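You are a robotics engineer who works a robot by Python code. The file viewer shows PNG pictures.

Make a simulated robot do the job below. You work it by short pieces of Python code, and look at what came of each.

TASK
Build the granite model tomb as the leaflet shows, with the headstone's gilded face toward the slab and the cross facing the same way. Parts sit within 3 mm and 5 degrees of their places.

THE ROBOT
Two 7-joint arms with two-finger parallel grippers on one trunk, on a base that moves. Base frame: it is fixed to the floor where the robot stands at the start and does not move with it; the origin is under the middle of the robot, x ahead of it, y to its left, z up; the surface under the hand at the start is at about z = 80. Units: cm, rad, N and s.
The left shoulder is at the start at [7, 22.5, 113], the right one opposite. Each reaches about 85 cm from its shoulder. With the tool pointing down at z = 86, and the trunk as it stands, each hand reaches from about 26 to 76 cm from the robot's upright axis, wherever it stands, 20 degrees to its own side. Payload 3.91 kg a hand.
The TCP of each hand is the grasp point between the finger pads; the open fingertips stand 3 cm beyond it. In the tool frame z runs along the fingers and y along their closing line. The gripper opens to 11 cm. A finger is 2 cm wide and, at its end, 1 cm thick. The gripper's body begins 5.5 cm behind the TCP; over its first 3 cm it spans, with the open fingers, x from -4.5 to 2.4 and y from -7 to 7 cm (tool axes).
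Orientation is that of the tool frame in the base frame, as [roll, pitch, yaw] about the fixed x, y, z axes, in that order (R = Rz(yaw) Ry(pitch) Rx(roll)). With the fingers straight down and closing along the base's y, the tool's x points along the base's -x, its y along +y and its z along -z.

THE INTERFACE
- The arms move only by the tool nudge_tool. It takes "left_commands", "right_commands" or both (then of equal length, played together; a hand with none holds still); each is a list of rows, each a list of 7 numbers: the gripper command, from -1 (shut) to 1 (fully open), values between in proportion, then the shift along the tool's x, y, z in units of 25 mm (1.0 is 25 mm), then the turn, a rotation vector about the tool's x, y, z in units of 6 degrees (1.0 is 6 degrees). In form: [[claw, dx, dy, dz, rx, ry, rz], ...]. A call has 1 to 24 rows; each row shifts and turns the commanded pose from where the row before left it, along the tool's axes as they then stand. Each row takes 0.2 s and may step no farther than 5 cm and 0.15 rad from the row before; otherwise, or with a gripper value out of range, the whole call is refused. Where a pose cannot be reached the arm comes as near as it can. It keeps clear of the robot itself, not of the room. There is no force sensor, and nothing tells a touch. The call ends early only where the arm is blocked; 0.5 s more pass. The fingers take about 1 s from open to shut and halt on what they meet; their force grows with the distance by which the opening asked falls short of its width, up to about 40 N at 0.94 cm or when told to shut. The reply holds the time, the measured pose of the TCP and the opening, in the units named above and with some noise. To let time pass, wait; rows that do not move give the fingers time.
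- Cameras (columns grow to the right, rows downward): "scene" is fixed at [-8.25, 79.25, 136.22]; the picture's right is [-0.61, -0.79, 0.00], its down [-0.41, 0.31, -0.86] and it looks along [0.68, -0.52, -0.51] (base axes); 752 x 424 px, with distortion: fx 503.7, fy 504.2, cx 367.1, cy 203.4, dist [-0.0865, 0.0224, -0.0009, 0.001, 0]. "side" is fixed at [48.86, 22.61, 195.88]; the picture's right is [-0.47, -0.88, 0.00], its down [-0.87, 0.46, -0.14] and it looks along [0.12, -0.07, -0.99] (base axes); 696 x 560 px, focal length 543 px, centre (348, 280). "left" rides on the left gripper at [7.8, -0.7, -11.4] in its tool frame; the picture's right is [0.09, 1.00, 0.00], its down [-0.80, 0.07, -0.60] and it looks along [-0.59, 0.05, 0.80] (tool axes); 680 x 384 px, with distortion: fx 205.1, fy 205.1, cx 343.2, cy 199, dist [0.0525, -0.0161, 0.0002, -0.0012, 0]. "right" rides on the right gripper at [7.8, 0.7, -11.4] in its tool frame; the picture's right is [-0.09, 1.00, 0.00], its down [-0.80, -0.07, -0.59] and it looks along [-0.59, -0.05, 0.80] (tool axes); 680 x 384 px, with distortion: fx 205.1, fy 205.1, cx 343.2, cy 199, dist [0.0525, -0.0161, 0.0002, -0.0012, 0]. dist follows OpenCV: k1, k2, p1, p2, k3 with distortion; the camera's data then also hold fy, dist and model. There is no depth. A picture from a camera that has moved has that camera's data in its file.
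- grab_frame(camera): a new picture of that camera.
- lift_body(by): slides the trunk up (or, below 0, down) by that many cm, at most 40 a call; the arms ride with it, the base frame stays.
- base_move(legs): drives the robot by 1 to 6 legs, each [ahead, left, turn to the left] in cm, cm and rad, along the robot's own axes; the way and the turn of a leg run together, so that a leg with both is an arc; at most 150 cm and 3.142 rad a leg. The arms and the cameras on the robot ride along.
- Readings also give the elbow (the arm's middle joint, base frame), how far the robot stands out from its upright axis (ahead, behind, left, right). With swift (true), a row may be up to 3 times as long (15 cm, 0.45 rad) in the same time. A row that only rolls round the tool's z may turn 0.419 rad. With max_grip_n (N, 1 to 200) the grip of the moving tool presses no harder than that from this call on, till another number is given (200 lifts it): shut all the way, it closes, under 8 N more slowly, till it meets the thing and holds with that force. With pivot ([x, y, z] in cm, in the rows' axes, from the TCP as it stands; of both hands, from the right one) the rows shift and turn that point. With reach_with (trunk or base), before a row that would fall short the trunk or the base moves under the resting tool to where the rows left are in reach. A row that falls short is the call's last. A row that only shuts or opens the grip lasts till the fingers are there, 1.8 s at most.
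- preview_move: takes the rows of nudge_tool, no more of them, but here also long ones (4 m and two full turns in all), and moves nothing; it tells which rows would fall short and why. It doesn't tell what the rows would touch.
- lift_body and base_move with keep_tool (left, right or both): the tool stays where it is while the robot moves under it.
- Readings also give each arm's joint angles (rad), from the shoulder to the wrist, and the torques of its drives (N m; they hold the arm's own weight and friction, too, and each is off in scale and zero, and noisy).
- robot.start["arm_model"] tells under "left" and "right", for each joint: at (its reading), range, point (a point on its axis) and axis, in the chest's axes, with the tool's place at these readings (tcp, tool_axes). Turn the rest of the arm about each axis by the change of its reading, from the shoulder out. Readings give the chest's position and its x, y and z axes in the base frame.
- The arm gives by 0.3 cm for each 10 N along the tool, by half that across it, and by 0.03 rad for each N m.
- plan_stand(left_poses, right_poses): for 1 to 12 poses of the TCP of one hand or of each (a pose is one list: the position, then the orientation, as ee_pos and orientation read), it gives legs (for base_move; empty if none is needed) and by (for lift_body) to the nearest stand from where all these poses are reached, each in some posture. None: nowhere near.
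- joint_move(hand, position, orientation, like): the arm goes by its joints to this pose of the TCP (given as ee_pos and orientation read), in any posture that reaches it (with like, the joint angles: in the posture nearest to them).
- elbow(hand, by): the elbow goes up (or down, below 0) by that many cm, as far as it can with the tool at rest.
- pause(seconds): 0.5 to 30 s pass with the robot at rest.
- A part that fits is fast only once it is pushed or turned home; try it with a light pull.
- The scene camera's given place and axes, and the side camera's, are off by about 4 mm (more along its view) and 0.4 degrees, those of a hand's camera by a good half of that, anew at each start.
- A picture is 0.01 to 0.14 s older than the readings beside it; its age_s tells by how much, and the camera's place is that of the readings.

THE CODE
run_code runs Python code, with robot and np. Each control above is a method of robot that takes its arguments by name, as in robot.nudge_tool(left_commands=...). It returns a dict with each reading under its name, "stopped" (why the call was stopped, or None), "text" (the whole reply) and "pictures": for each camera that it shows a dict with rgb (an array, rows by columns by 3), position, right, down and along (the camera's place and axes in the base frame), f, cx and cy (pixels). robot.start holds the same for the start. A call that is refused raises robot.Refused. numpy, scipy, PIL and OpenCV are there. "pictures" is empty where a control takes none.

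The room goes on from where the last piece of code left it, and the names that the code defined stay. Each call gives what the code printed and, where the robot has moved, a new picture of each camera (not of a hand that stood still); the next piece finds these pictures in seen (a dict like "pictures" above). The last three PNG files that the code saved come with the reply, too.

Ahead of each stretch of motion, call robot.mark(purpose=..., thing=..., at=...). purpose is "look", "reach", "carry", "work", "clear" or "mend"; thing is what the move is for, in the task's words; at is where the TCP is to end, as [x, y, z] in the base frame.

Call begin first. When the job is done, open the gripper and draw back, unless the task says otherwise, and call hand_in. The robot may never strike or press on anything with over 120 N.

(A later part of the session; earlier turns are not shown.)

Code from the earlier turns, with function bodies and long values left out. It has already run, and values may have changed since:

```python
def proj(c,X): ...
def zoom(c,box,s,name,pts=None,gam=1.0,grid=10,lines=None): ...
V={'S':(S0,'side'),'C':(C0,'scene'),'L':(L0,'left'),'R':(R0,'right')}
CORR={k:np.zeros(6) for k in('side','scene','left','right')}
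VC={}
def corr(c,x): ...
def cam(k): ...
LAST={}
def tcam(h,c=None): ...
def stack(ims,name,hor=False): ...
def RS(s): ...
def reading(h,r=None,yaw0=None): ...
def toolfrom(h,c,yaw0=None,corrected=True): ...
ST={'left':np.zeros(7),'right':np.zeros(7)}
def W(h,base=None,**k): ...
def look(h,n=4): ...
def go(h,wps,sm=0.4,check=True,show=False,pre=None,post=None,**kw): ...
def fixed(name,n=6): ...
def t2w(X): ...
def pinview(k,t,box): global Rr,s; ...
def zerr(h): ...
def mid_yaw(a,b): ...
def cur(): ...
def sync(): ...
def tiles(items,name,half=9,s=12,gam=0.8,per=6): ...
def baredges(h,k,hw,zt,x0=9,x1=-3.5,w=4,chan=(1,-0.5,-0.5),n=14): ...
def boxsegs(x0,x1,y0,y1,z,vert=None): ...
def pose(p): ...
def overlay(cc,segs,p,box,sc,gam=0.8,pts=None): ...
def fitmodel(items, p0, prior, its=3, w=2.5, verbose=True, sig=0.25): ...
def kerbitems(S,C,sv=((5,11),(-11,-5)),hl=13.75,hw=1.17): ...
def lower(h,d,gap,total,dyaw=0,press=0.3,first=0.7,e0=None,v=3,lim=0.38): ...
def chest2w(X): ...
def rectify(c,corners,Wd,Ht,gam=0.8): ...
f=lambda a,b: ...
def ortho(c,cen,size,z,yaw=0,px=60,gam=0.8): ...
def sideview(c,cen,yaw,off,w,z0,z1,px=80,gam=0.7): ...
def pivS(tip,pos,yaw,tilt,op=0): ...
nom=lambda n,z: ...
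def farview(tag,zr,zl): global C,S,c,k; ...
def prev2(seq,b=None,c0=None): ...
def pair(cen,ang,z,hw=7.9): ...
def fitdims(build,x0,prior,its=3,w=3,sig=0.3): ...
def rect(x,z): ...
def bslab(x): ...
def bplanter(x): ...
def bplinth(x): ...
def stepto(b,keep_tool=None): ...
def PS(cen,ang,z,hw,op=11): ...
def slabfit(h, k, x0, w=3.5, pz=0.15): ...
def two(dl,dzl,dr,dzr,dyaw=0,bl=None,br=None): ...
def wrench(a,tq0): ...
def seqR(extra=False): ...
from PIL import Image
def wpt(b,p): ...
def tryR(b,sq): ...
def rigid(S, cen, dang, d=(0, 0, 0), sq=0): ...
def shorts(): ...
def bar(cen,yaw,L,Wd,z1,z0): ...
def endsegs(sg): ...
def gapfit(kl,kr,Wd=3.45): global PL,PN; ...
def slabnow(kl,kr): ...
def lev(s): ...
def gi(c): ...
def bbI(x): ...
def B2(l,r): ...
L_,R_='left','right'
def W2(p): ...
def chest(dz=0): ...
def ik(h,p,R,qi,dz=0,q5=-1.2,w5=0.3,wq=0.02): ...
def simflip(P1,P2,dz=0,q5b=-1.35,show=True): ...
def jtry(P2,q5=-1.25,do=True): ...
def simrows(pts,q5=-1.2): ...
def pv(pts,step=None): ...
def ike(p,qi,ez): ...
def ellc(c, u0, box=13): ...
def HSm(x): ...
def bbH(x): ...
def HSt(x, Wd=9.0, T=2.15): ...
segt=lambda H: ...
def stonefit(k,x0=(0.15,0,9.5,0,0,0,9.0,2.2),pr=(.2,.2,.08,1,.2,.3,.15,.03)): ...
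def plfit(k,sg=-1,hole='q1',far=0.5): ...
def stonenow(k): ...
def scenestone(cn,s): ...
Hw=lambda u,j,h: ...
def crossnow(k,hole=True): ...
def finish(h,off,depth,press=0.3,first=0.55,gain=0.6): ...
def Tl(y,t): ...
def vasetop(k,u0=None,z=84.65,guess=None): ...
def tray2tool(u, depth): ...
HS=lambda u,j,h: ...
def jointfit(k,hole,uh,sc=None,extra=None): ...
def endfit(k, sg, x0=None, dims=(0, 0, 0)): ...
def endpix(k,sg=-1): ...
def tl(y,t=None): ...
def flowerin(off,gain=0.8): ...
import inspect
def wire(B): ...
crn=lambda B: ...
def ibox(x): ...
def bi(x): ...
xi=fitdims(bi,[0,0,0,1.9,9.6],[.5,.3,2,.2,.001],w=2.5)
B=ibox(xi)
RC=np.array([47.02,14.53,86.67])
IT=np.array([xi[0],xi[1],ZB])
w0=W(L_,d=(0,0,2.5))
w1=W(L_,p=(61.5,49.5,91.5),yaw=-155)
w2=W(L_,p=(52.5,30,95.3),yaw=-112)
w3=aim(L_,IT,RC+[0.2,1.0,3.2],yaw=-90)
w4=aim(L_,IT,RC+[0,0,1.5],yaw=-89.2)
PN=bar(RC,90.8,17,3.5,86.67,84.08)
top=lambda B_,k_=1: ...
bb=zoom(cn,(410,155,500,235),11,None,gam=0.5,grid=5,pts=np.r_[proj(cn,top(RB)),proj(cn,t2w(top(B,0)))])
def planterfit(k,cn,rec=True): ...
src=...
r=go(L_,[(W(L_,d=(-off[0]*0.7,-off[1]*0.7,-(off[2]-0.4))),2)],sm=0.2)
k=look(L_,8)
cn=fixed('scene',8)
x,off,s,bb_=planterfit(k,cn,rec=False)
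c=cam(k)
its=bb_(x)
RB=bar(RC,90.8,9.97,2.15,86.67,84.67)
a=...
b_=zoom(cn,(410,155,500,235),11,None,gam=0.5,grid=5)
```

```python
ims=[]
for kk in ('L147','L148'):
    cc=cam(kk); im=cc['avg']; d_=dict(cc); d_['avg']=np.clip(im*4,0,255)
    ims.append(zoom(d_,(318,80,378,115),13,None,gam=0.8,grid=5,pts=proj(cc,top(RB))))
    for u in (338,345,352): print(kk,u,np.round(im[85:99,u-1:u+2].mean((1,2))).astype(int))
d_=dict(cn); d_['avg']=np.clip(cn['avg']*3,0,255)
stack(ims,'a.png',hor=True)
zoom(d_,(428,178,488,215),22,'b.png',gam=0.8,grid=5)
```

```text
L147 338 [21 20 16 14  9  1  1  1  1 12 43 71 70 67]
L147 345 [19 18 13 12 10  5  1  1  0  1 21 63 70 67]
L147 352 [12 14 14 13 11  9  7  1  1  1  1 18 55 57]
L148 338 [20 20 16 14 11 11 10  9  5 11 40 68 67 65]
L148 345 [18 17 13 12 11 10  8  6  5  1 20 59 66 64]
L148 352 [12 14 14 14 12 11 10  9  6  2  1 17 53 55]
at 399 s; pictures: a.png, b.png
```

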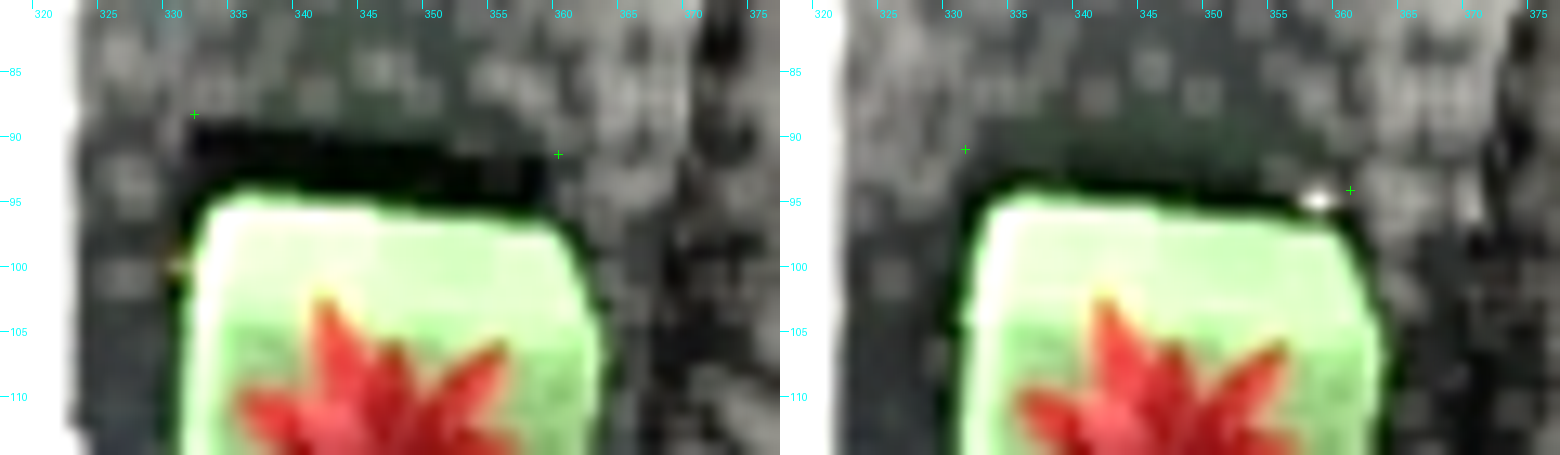

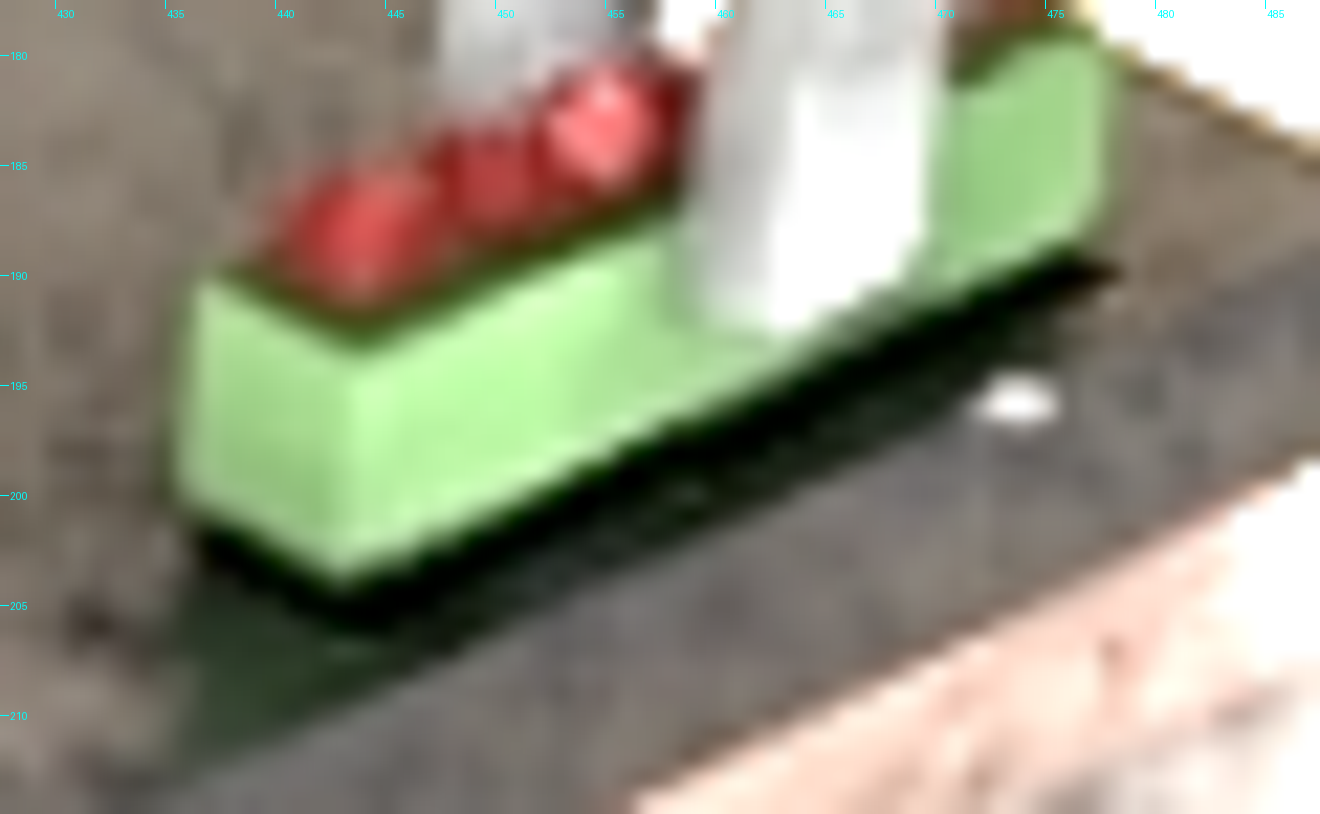

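```python
b=ST[L_].copy(); e0=(zerr(L_)+zerr(L_))/2; dx=np.array([-0.11,-0.08]); yw=b[3]+0.15; h0=0.49
r=go(L_,[(W(L_,b,d=(dx[0],dx[1],-0.22),yaw=yw),1),(W(L_,b,d=(dx[0],dx[1],-h0-0.5),yaw=yw),1.5)],sm=0.2)
print('entry',(zerr(L_)-e0).round(2),r['left_opening'])
k=look(L_,6); cn=fixed('scene',6); c=cam(k)
a=zoom(c,(290,20,400,225),5,None,gam=0.5,pts=proj(tcam(L_),crn(B)))
b_=zoom(cn,(410,155,500,235),11,None,gam=0.5,grid=5)
stack([a,b_],'a.png',hor=True)
```

```text
left rows 5 t 400.3 cmd [ 46.83  14.35  90.75 -89.05   0.     0.     0.  ] read-cmd [0.17 0.2  0.06 0.04 0.05 0.15 1.94] q [ 1.5  -0.12 -1.96  1.73 -1.21 -0.13  1.52] tq [12.13, -0.99, 7.81, 1.11, -0.03, 0.03, -0.06]
entry [-0.06  0.15 -0.1 ] 1.94
at 400 s; pictures: scene, left, side, a.png
```

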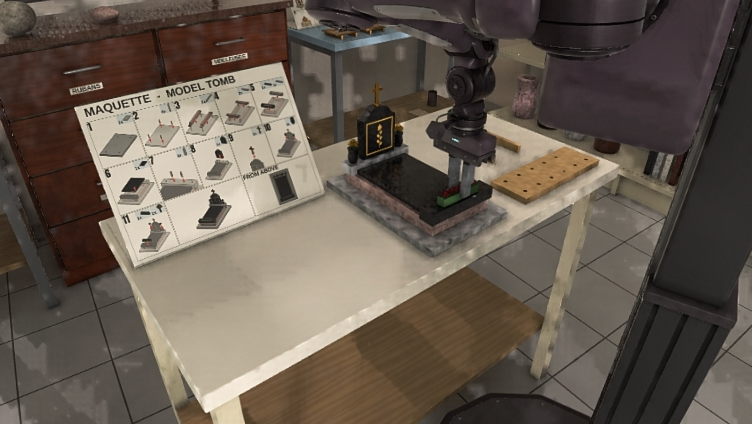

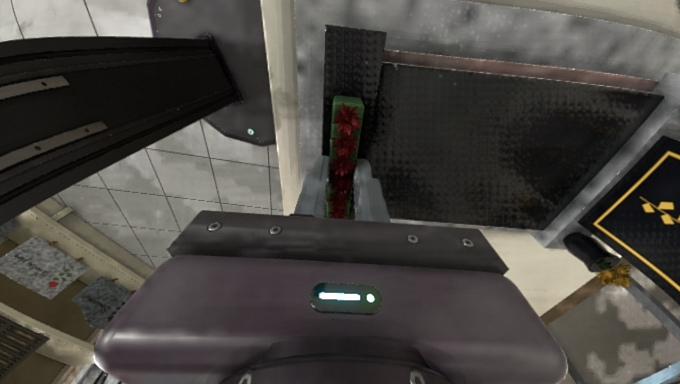

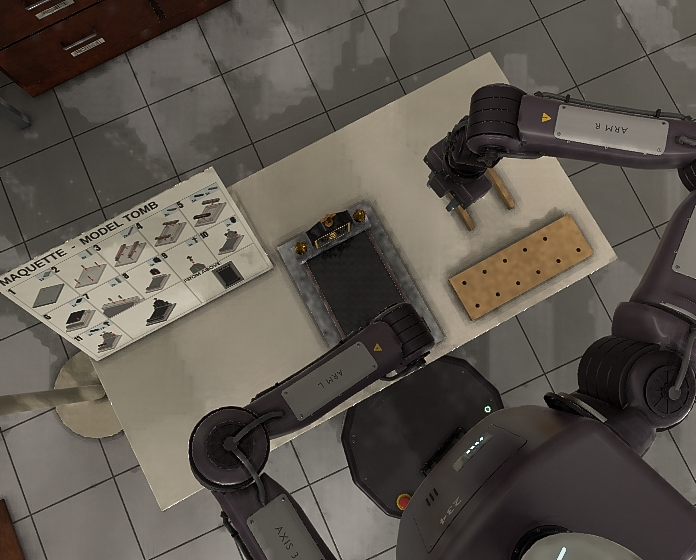

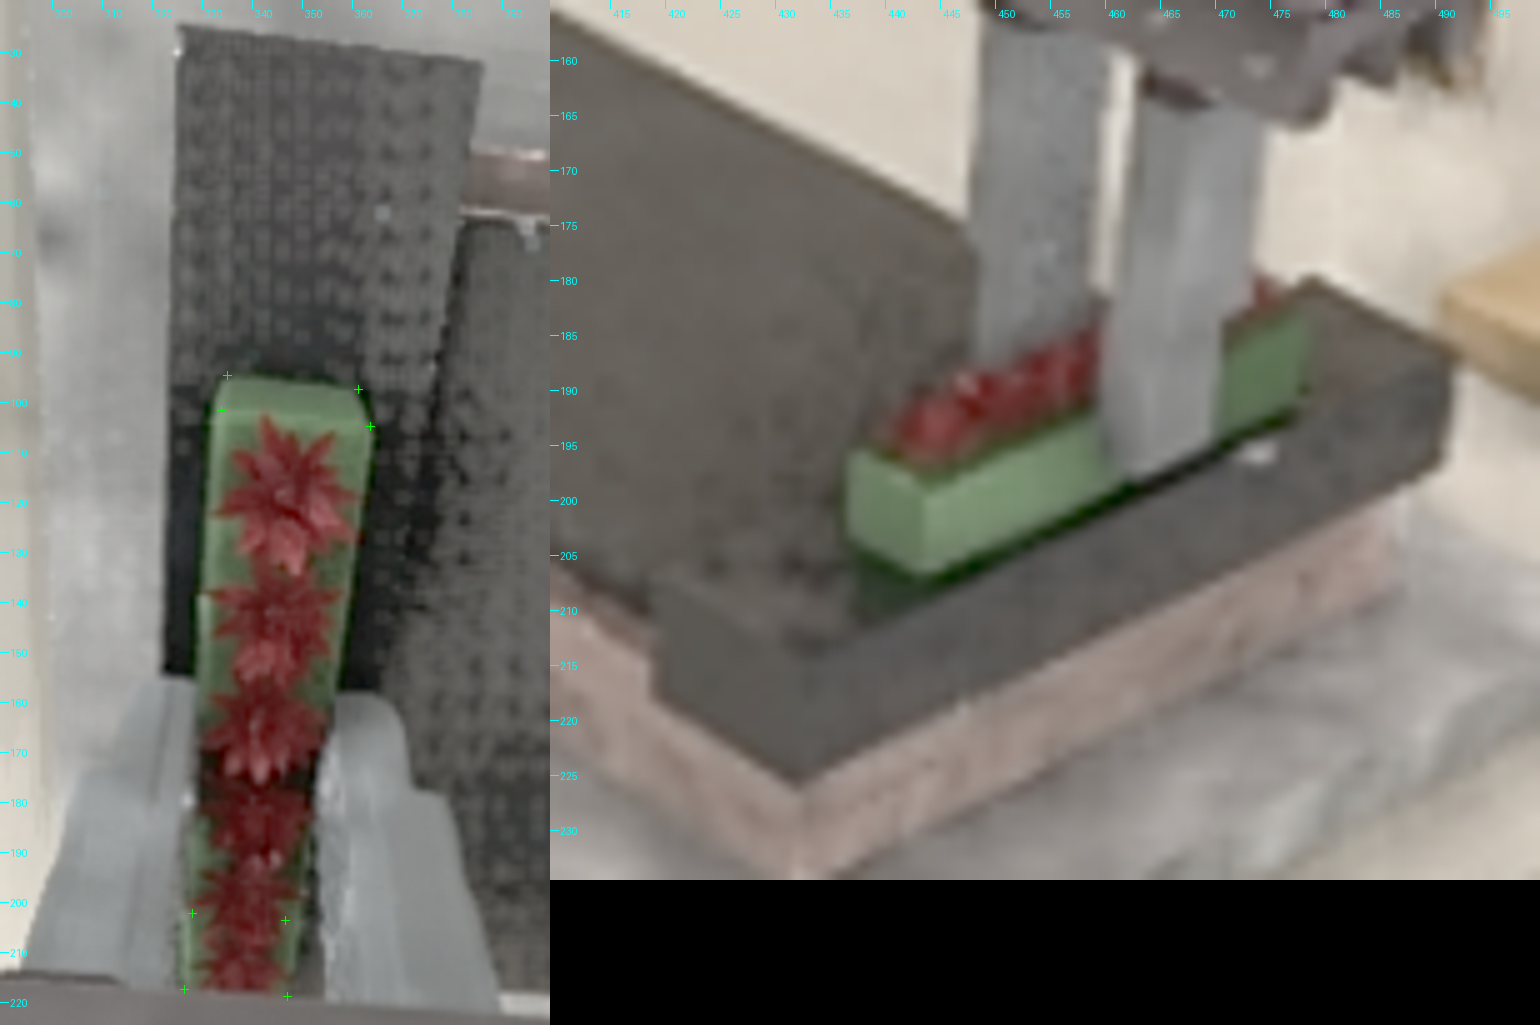

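```python
r=go(L_,[(W(L_,d=(0.05,0,-1.12)),2)],sm=0.2)
e=zerr(L_)-e0; print('end',e.round(2),r['left_opening'],reading(L_).round(2))
k=look(L_,4); cn=fixed('scene',4); c=cam(k)
a=zoom(c,(290,20,400,225),5,None,gam=0.5,pts=proj(tcam(L_),crn(B)))
b_=zoom(cn,(410,155,500,235),11,None,gam=0.5,grid=5)
stack([a,b_],'a.png',hor=True)
if e[2]<0.3:
    robot.mark(purpose='clear',thing='flower insert of the planter',at=[47,16,96])
    r=go(L_,[],post=3.2)
    print(r['left_opening'])
    k=look(L_,4); cn=fixed('scene',4); c=cam(k)
    a=zoom(c,(290,20,400,225),5,None,gam=0.5,pts=proj(tcam(L_),crn(B)))
    b_=zoom(cn,(410,155,500,235),11,None,gam=0.5,grid=5)
    stack([a,b_],'b.png',hor=True)
```

```text
left rows 4 t 401.5 cmd [ 46.88  14.35  89.63 -89.05   0.     0.     0.  ] read-cmd [0.09 0.08 0.59 0.04 0.11 0.04 1.94] q [ 1.49 -0.13 -1.96  1.71 -1.2  -0.14  1.52] tq [9.28, -0.07, 4.02, 0.55, 0.12, -0.01, -0.08]
end [-0.12  0.02  0.36] 1.94 [ 46.97  14.43  90.22 -89.01   0.11   0.04   1.94]
at 402 s; pictures: scene, left, side, a.png
```

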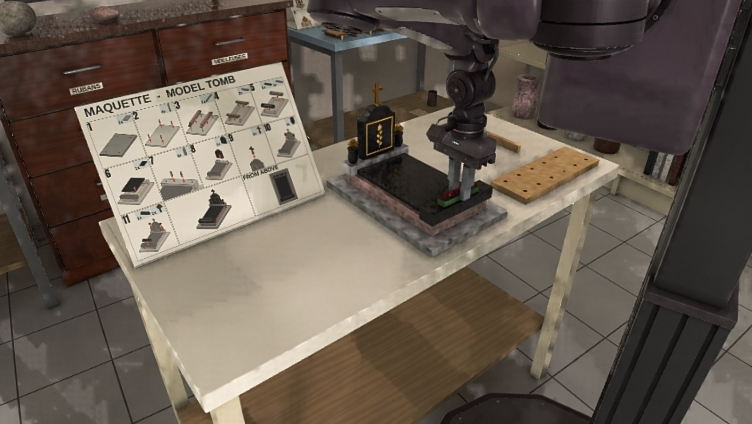

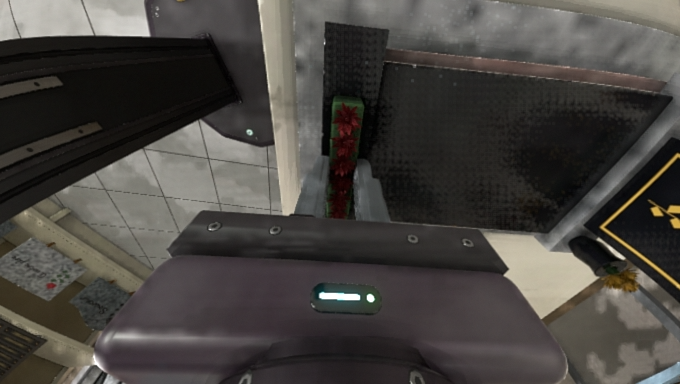

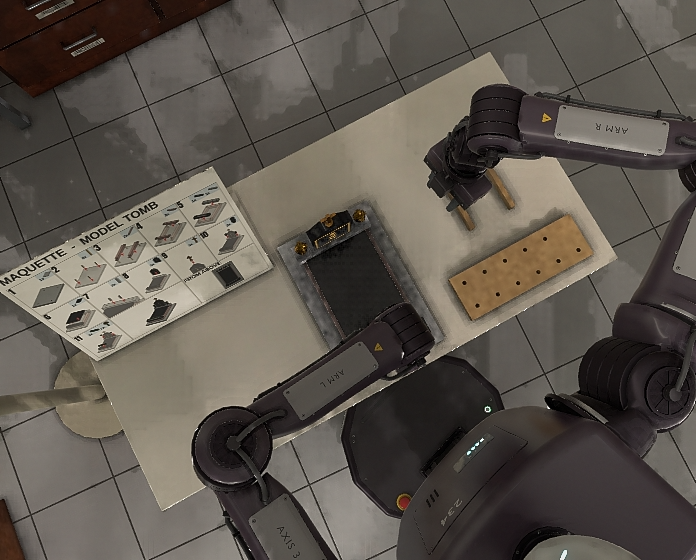

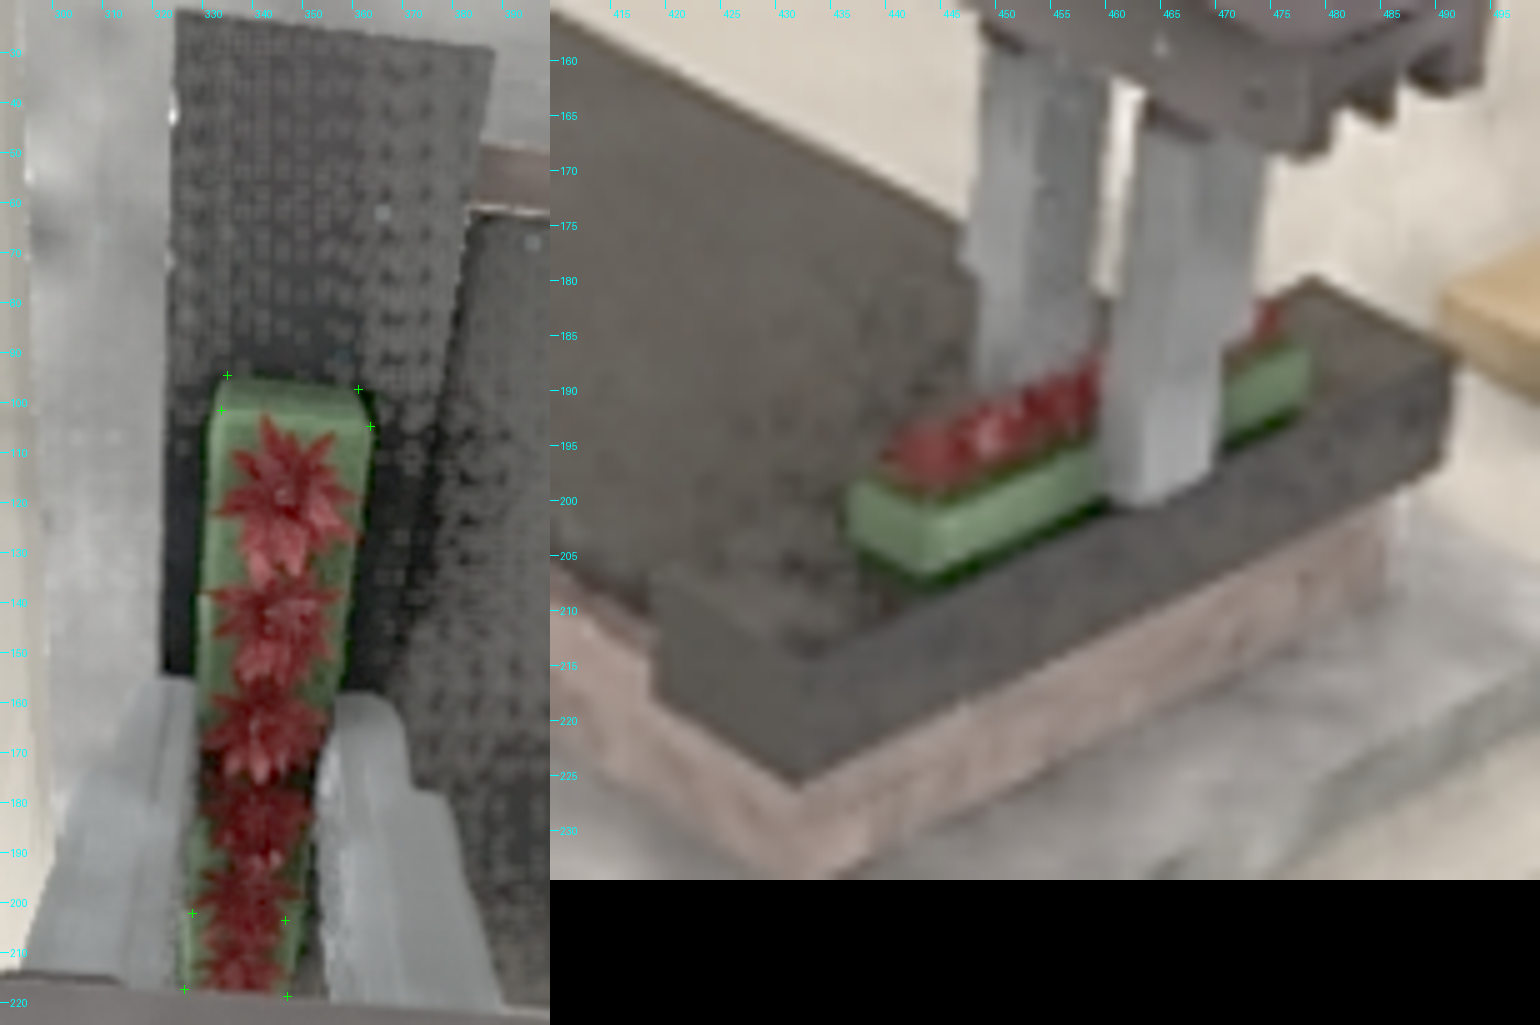

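```python
c1=cam('L51'); d_=dict(c1); d_['avg']=np.clip(c1['avg']*7,0,255)
a=zoom(d_,(318,180,358,210),20,None,gam=0.8,grid=5)
print(np.round(c1['avg'][186:206,331:344].mean((1,2)),1))
c2=cam('L52'); d_=dict(c2); d_['avg']=np.clip(c2['avg']*5,0,255)
b_=zoom(d_,(318,195,358,225),20,None,gam=0.8,grid=5)
stack([a,b_],'a.png',hor=True)
# leaflet's finished tomb, from the left hand's earlier picture
cl=cam('L144'); zoom(cl,(345,0,400,32),24,'b.png',gam=0.55)
zoom(cn,(190,185,240,235),20,'c.png',gam=0.55)
```

```text
[27.4 28.1 28.9 27.3 20.7 11.3  3.6  2.2  1.9  1.4  2.8  1.6  1.5  1.7  2.2  1.9  4.5 24.5 46.4 46.3]
at 402 s; pictures: a.png, b.png, c.png
```

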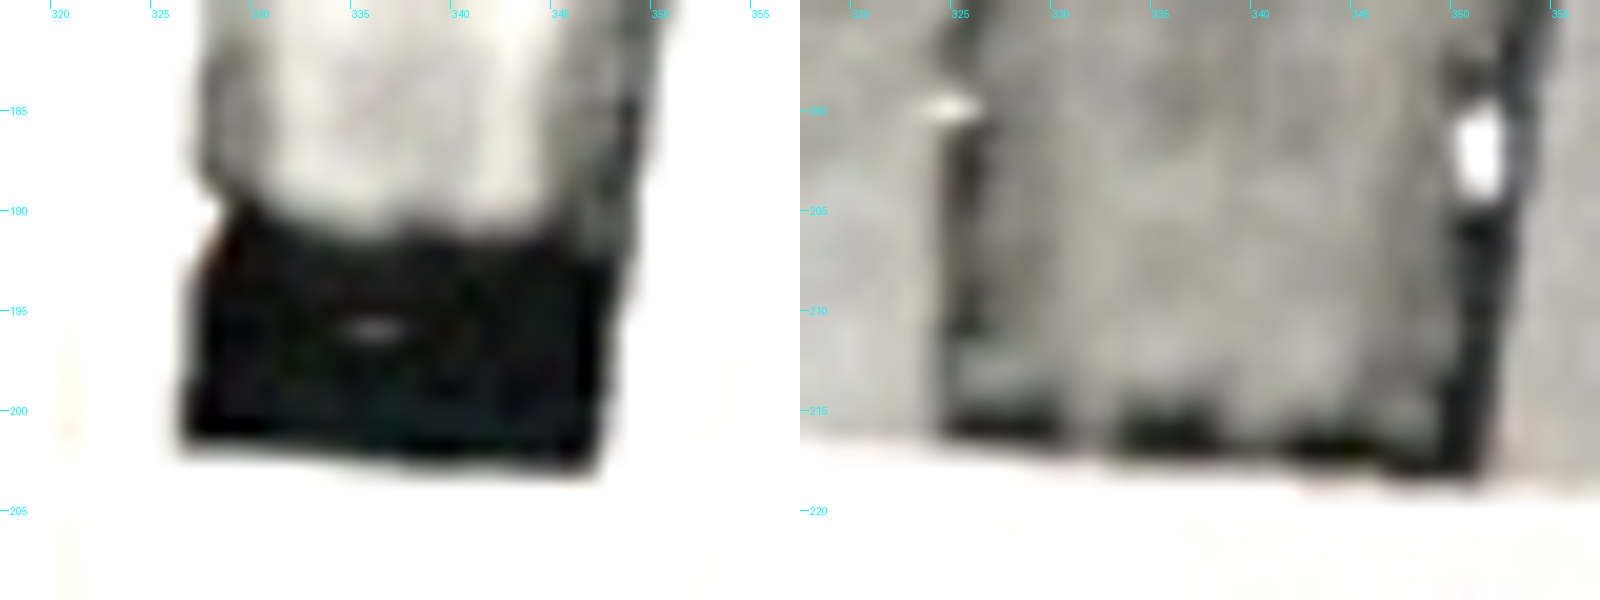

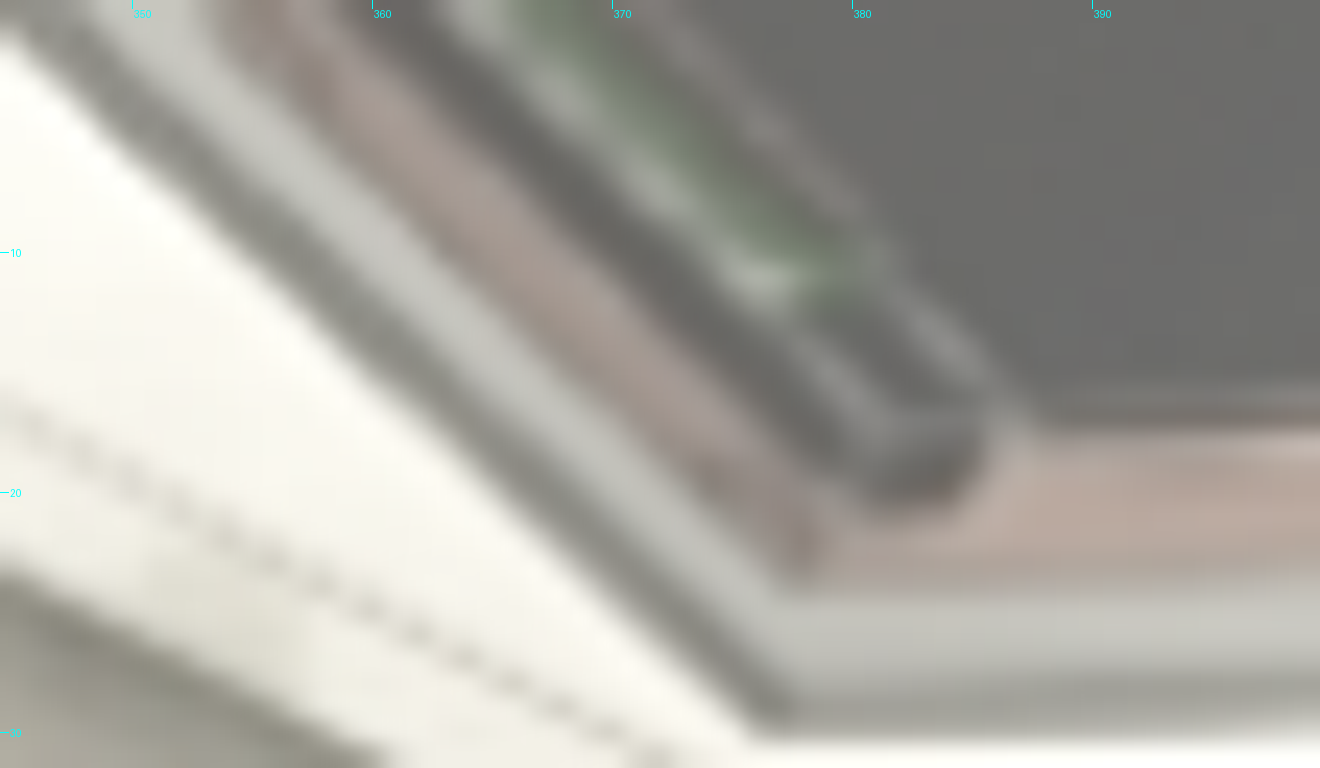

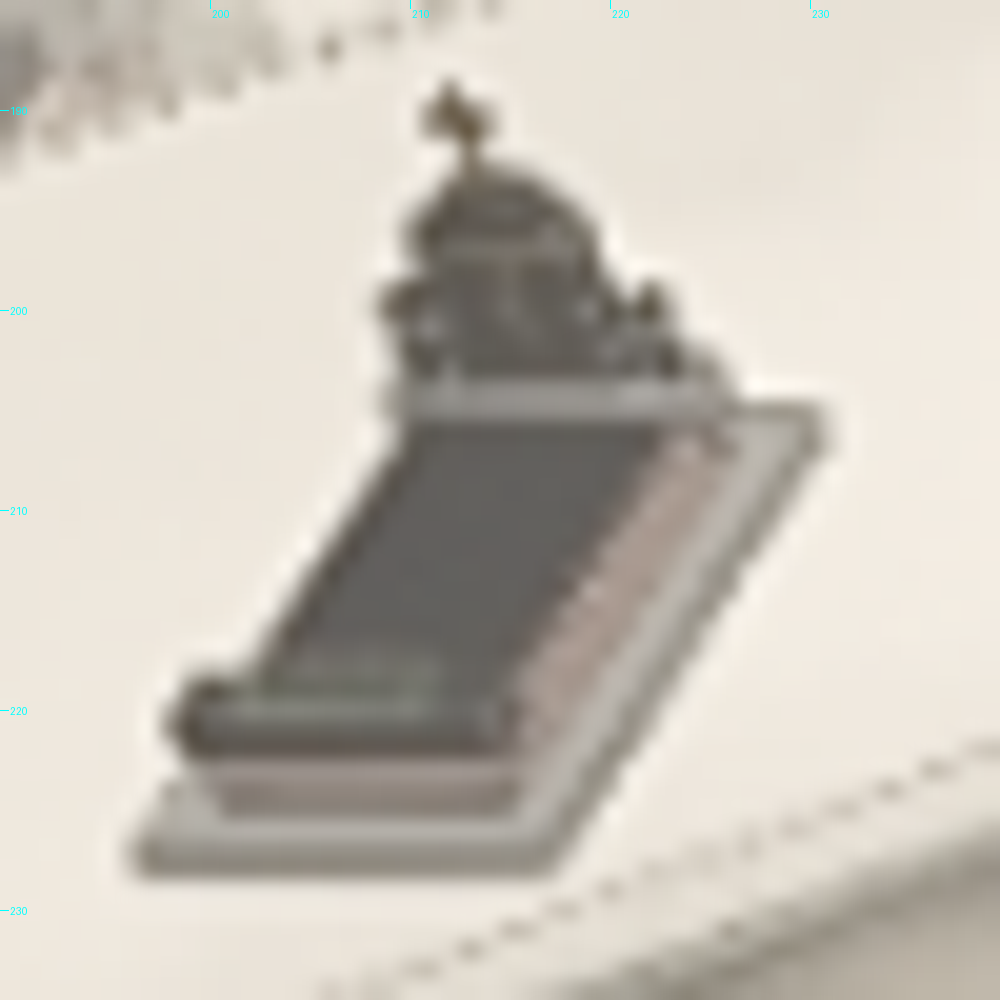

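```python
robot.mark(purpose='clear',thing='flower insert of the planter',at=[50,36,101])
r=go(L_,[(W(L_,d=(0.03,0,0.5)),2)],sm=0.2,post=4.0)
print(r['left_opening'])
k=look(L_,4); c=cam(k)
a=zoom(c,(290,20,400,225),4,None,gam=0.5,pts=proj(tcam(L_),crn(B)))
w1=W(L_,d=(0,0,5),op=4.6); w2=W(L_,p=(50,36,101),yaw=-100,op=5)
r=go(L_,[(w1,9),(w2,16)],sm=0.4)
cn=fixed('scene',12); sd=fixed('side',12)
b_=zoom(cn,(410,165,500,235),11,None,gam=0.5,grid=5)
stack([a,b_],'a.png',hor=True)
zoom(cn,(315,70,520,265),6,'b.png',gam=0.7,grid=20)
zoom(sd,(265,190,455,395),6,'c.png',gam=0.6,grid=20)
```

```text
left rows 4 t 403.0 cmd [ 46.91  14.35  90.13 -89.05   0.     0.     4.  ] read-cmd [ 0.08  0.1  -0.08  0.04  0.11  0.21  0.02] q [ 1.48 -0.12 -1.97  1.71 -1.2  -0.14  1.52] tq [12.17, -0.96, 7.62, 1.58, -0.06, 0.02, -0.05]
4.02
left rows 12 t 406.4 cmd [  50.   36.  101. -100.    0.    0.    5.] read-cmd [ 0.19  0.26 -0.01  0.1  -0.12 -0.01 -0.1 ] q [ 1.9   0.57 -2.    2.06 -1.22  0.12  0.96] tq [13.28, -0.76, 7.35, -1.06, -0.03, -0.03, 0.0]
at 406 s; pictures: scene, left, side, a.png, b.png, c.png
```

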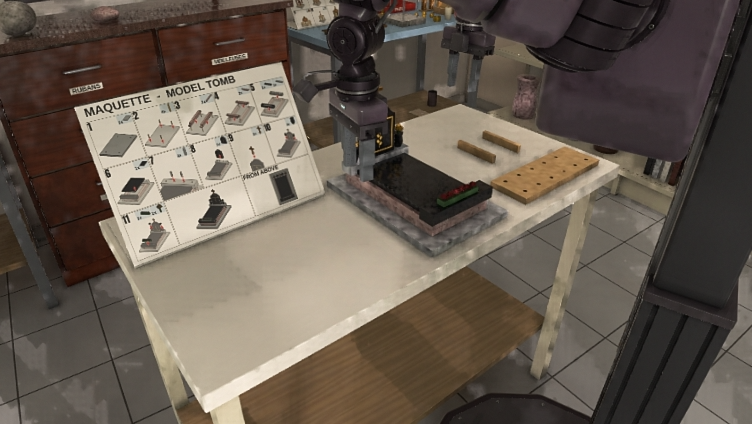

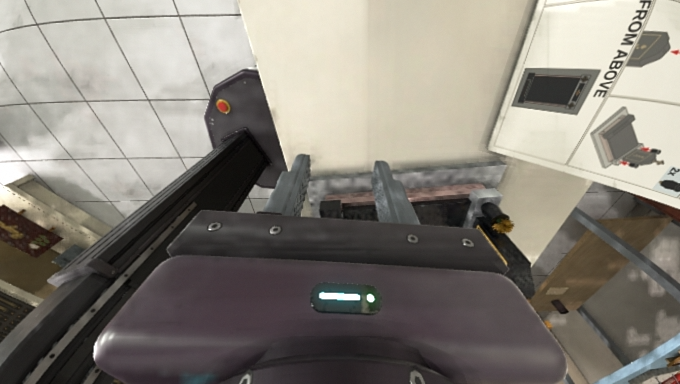

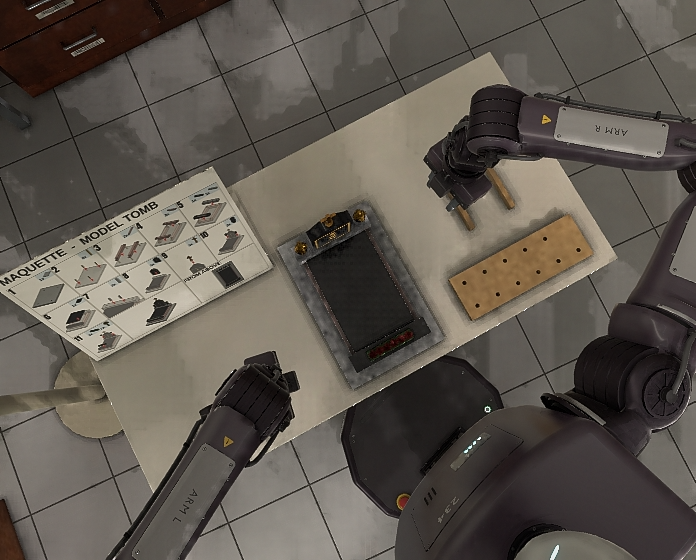

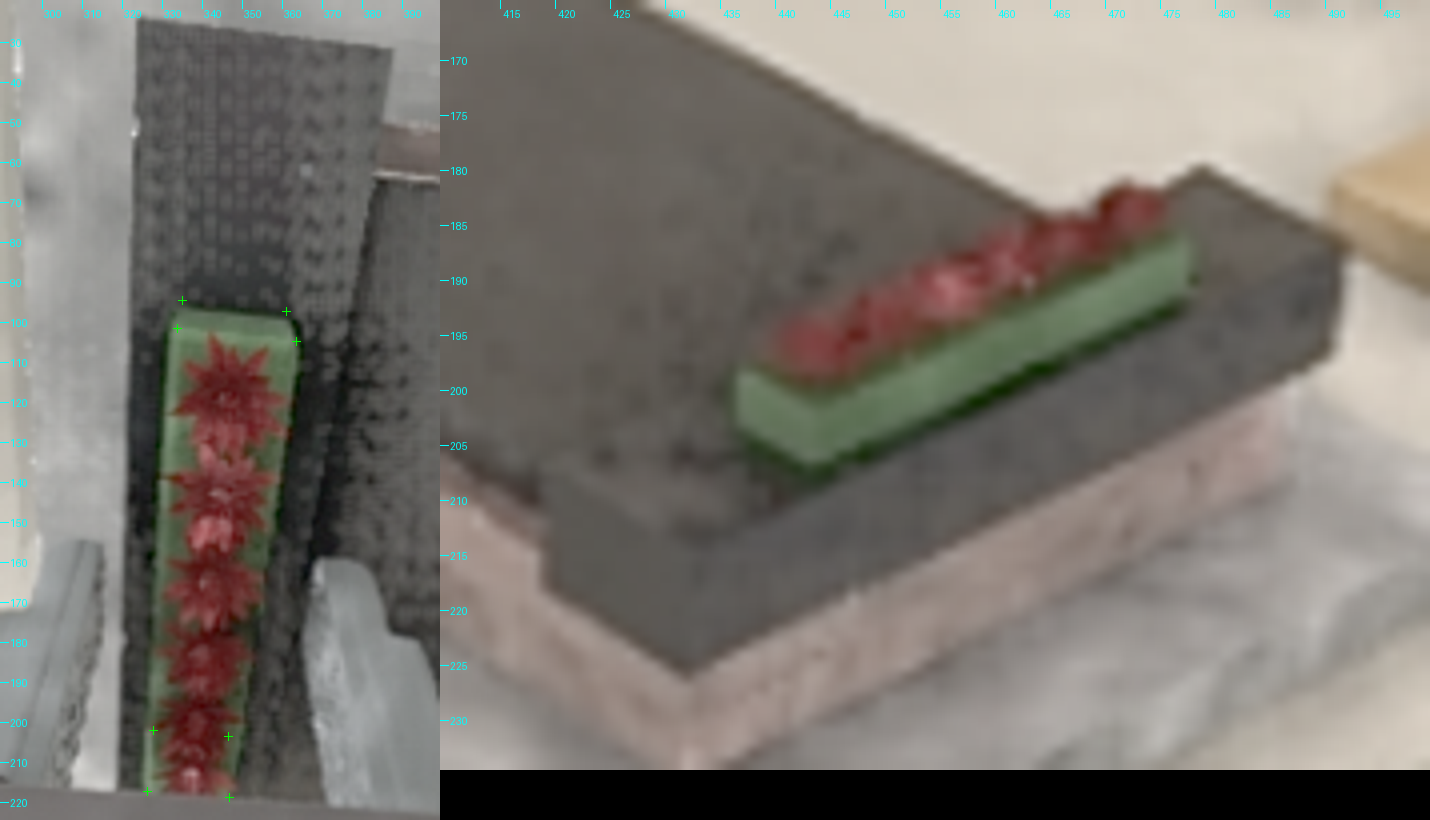

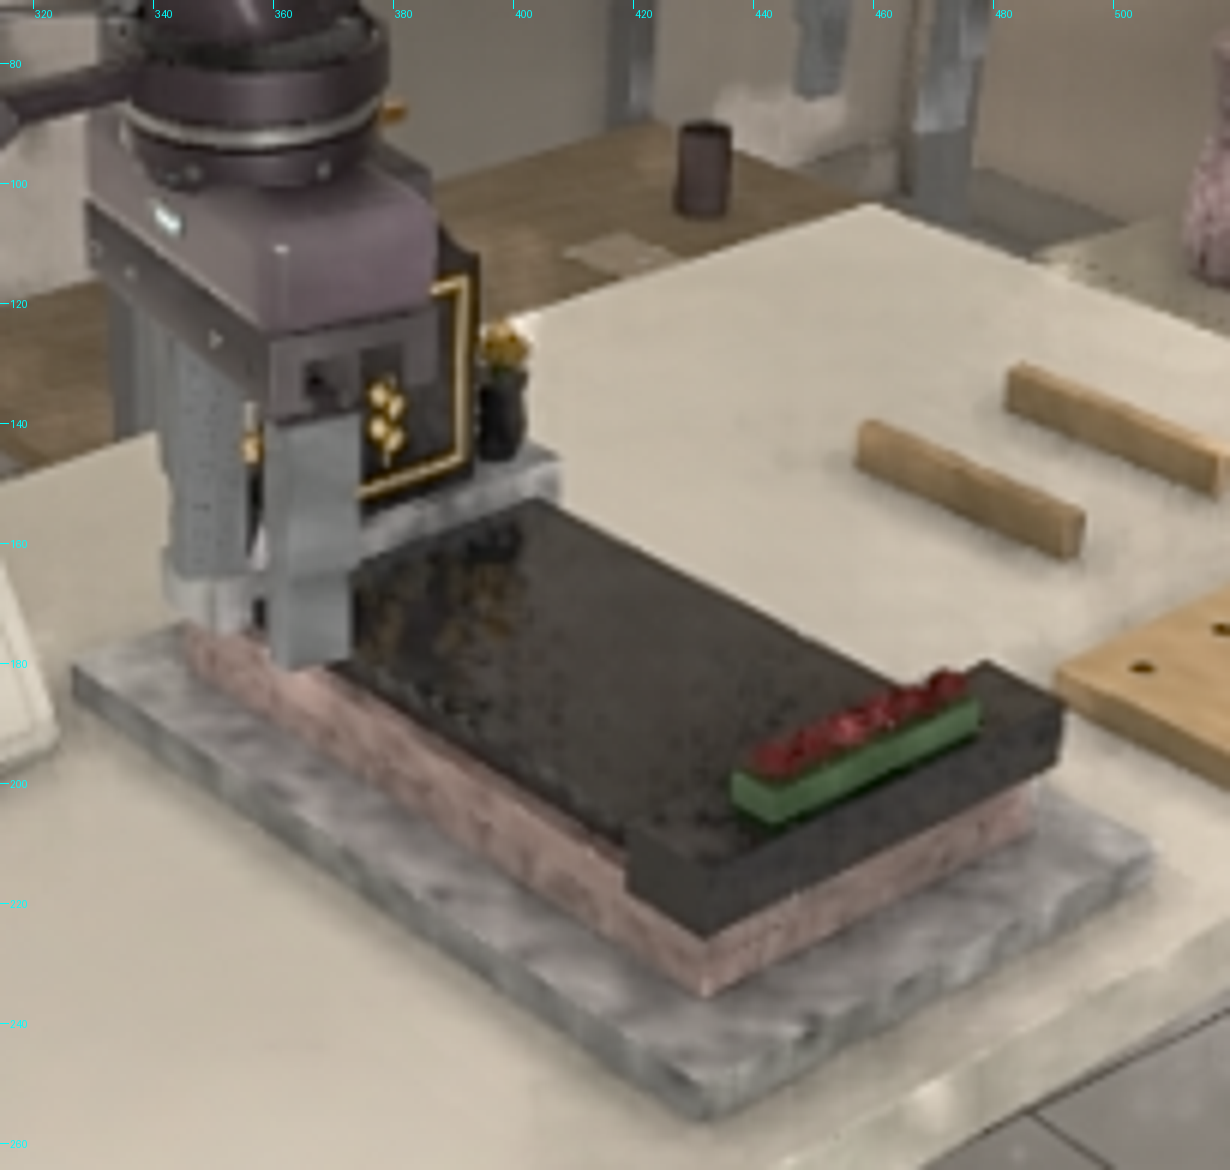

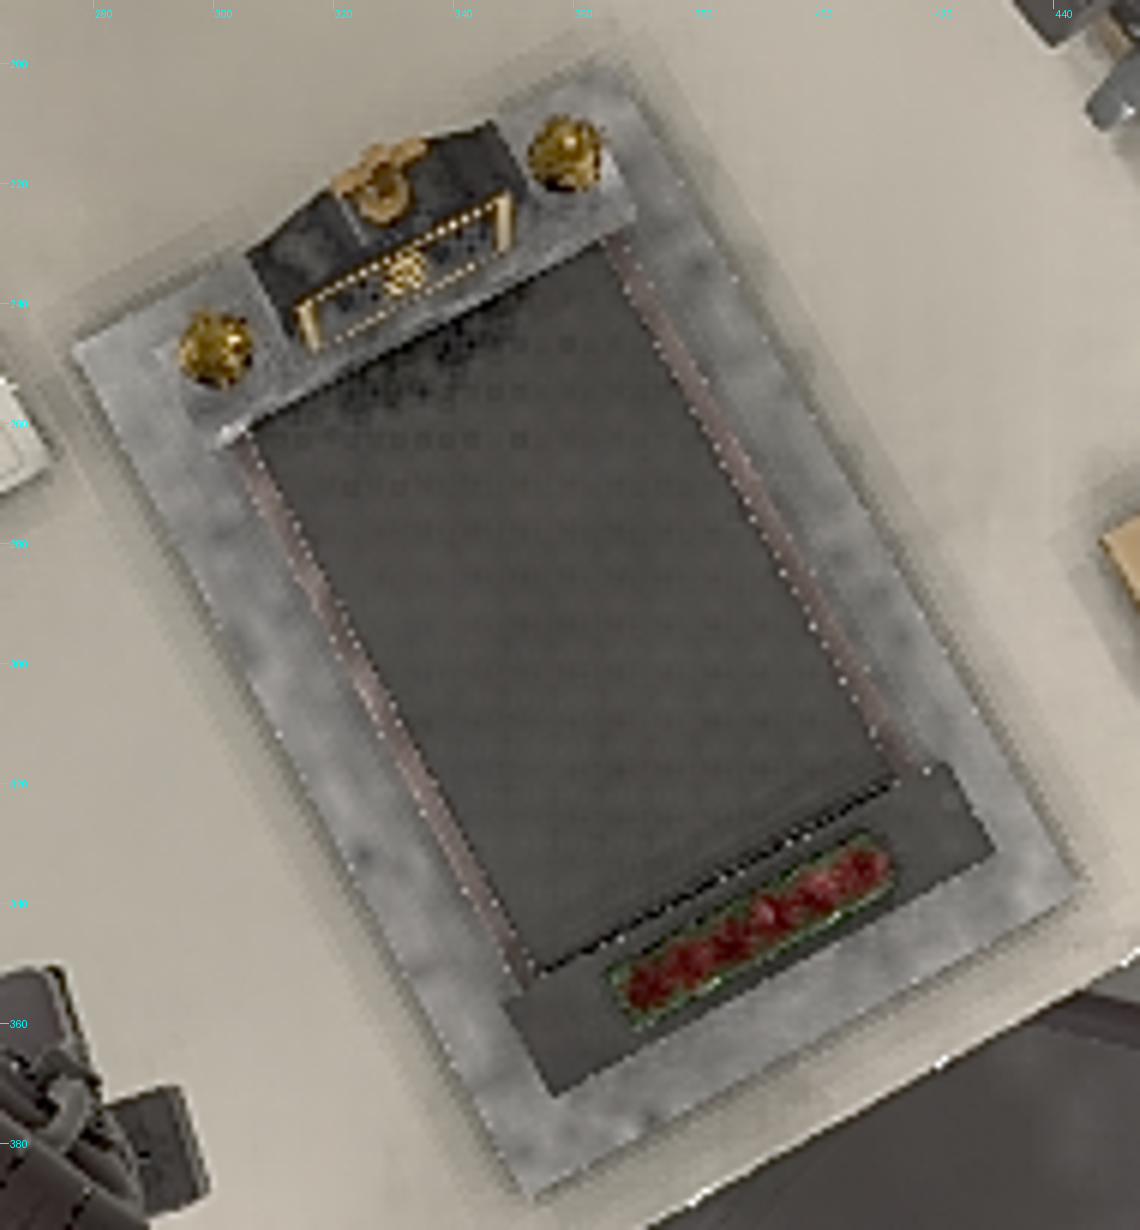

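```python
a=ortho(sd,(59.6,14.63),(36,24),85.1,yaw=0.85,px=36,gam=0.6)
a.save('a.png')
s0=robot.start['pictures']['side']['rgb']; 
im=np.concatenate([s0,sd['avg'].astype(np.uint8)],1); Image.fromarray(im).save('b.png')
b1=ortho(sd,(72.17,14.74),(8,8),101.0,yaw=0.85,px=70,gam=0.6)
b2=ortho(sd,(47.02,14.53),(6,18),87.85,yaw=0.8,px=40,gam=0.5)
stack([b1,b2],'c.png',hor=True)
print(LAST['left_opening'],LAST['right_opening'],LAST['left_ee_pos'],LAST['right_ee_pos'])
```

```text
4.9 4.49 [50.19, 36.26, 100.99] [66.93, -6.11, 102.13]
at 406 s; pictures: a.png, b.png, c.png
```

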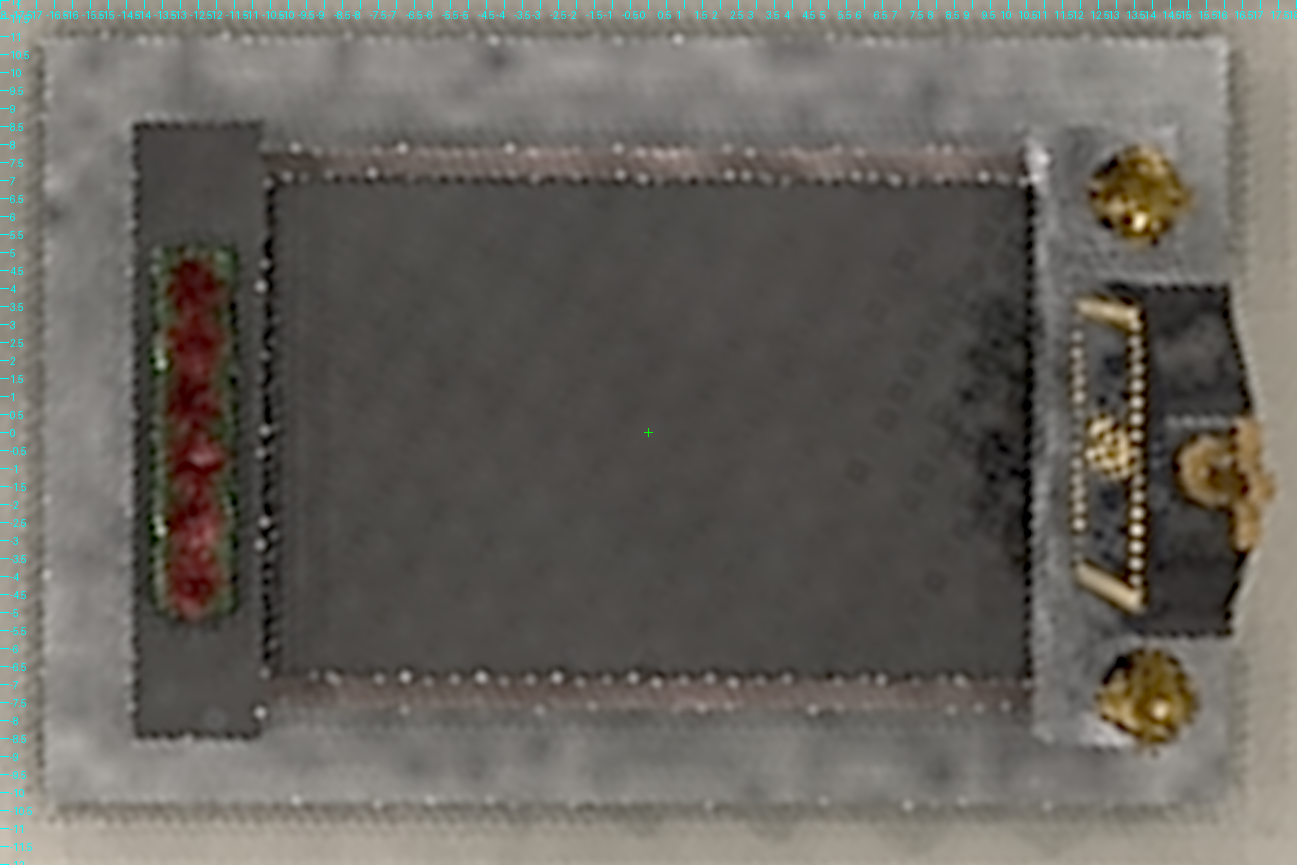

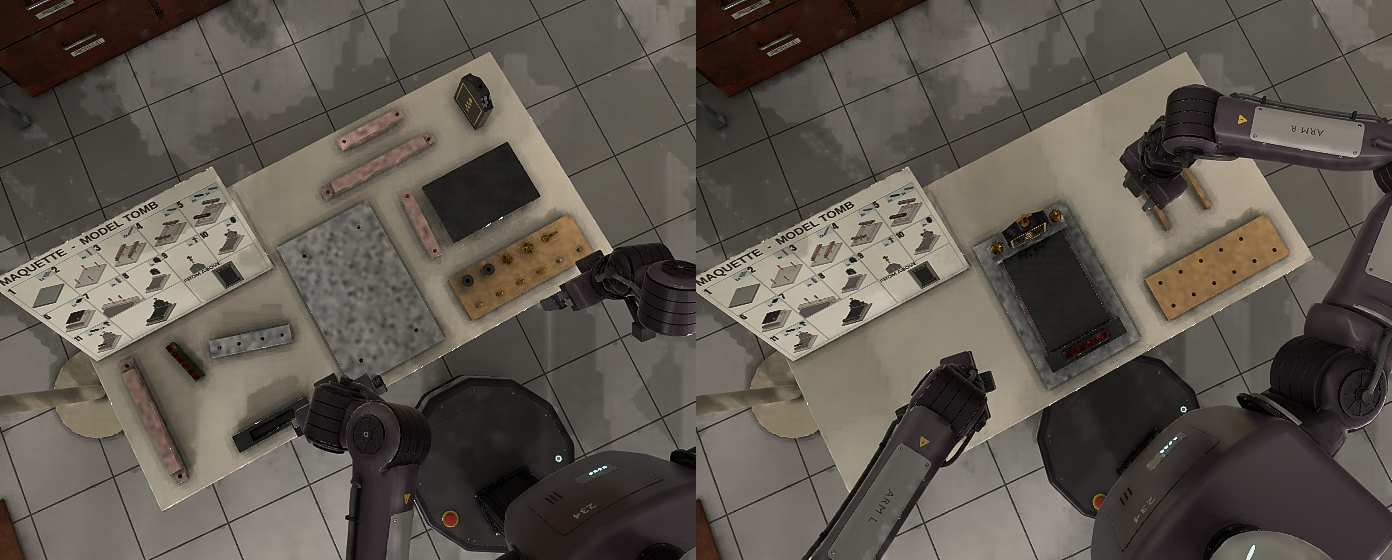

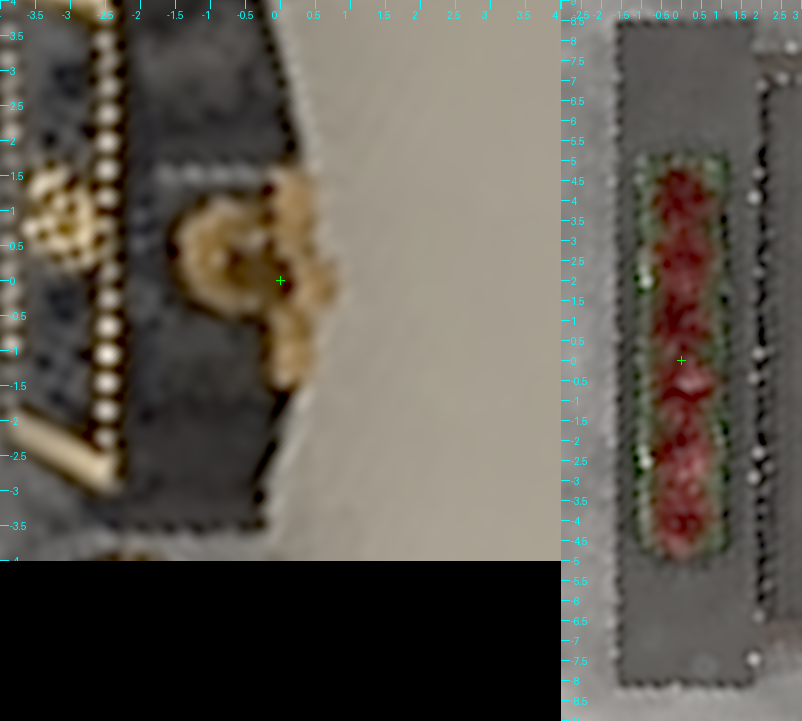

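Request:
hand_in()

```text
Handed in.
```

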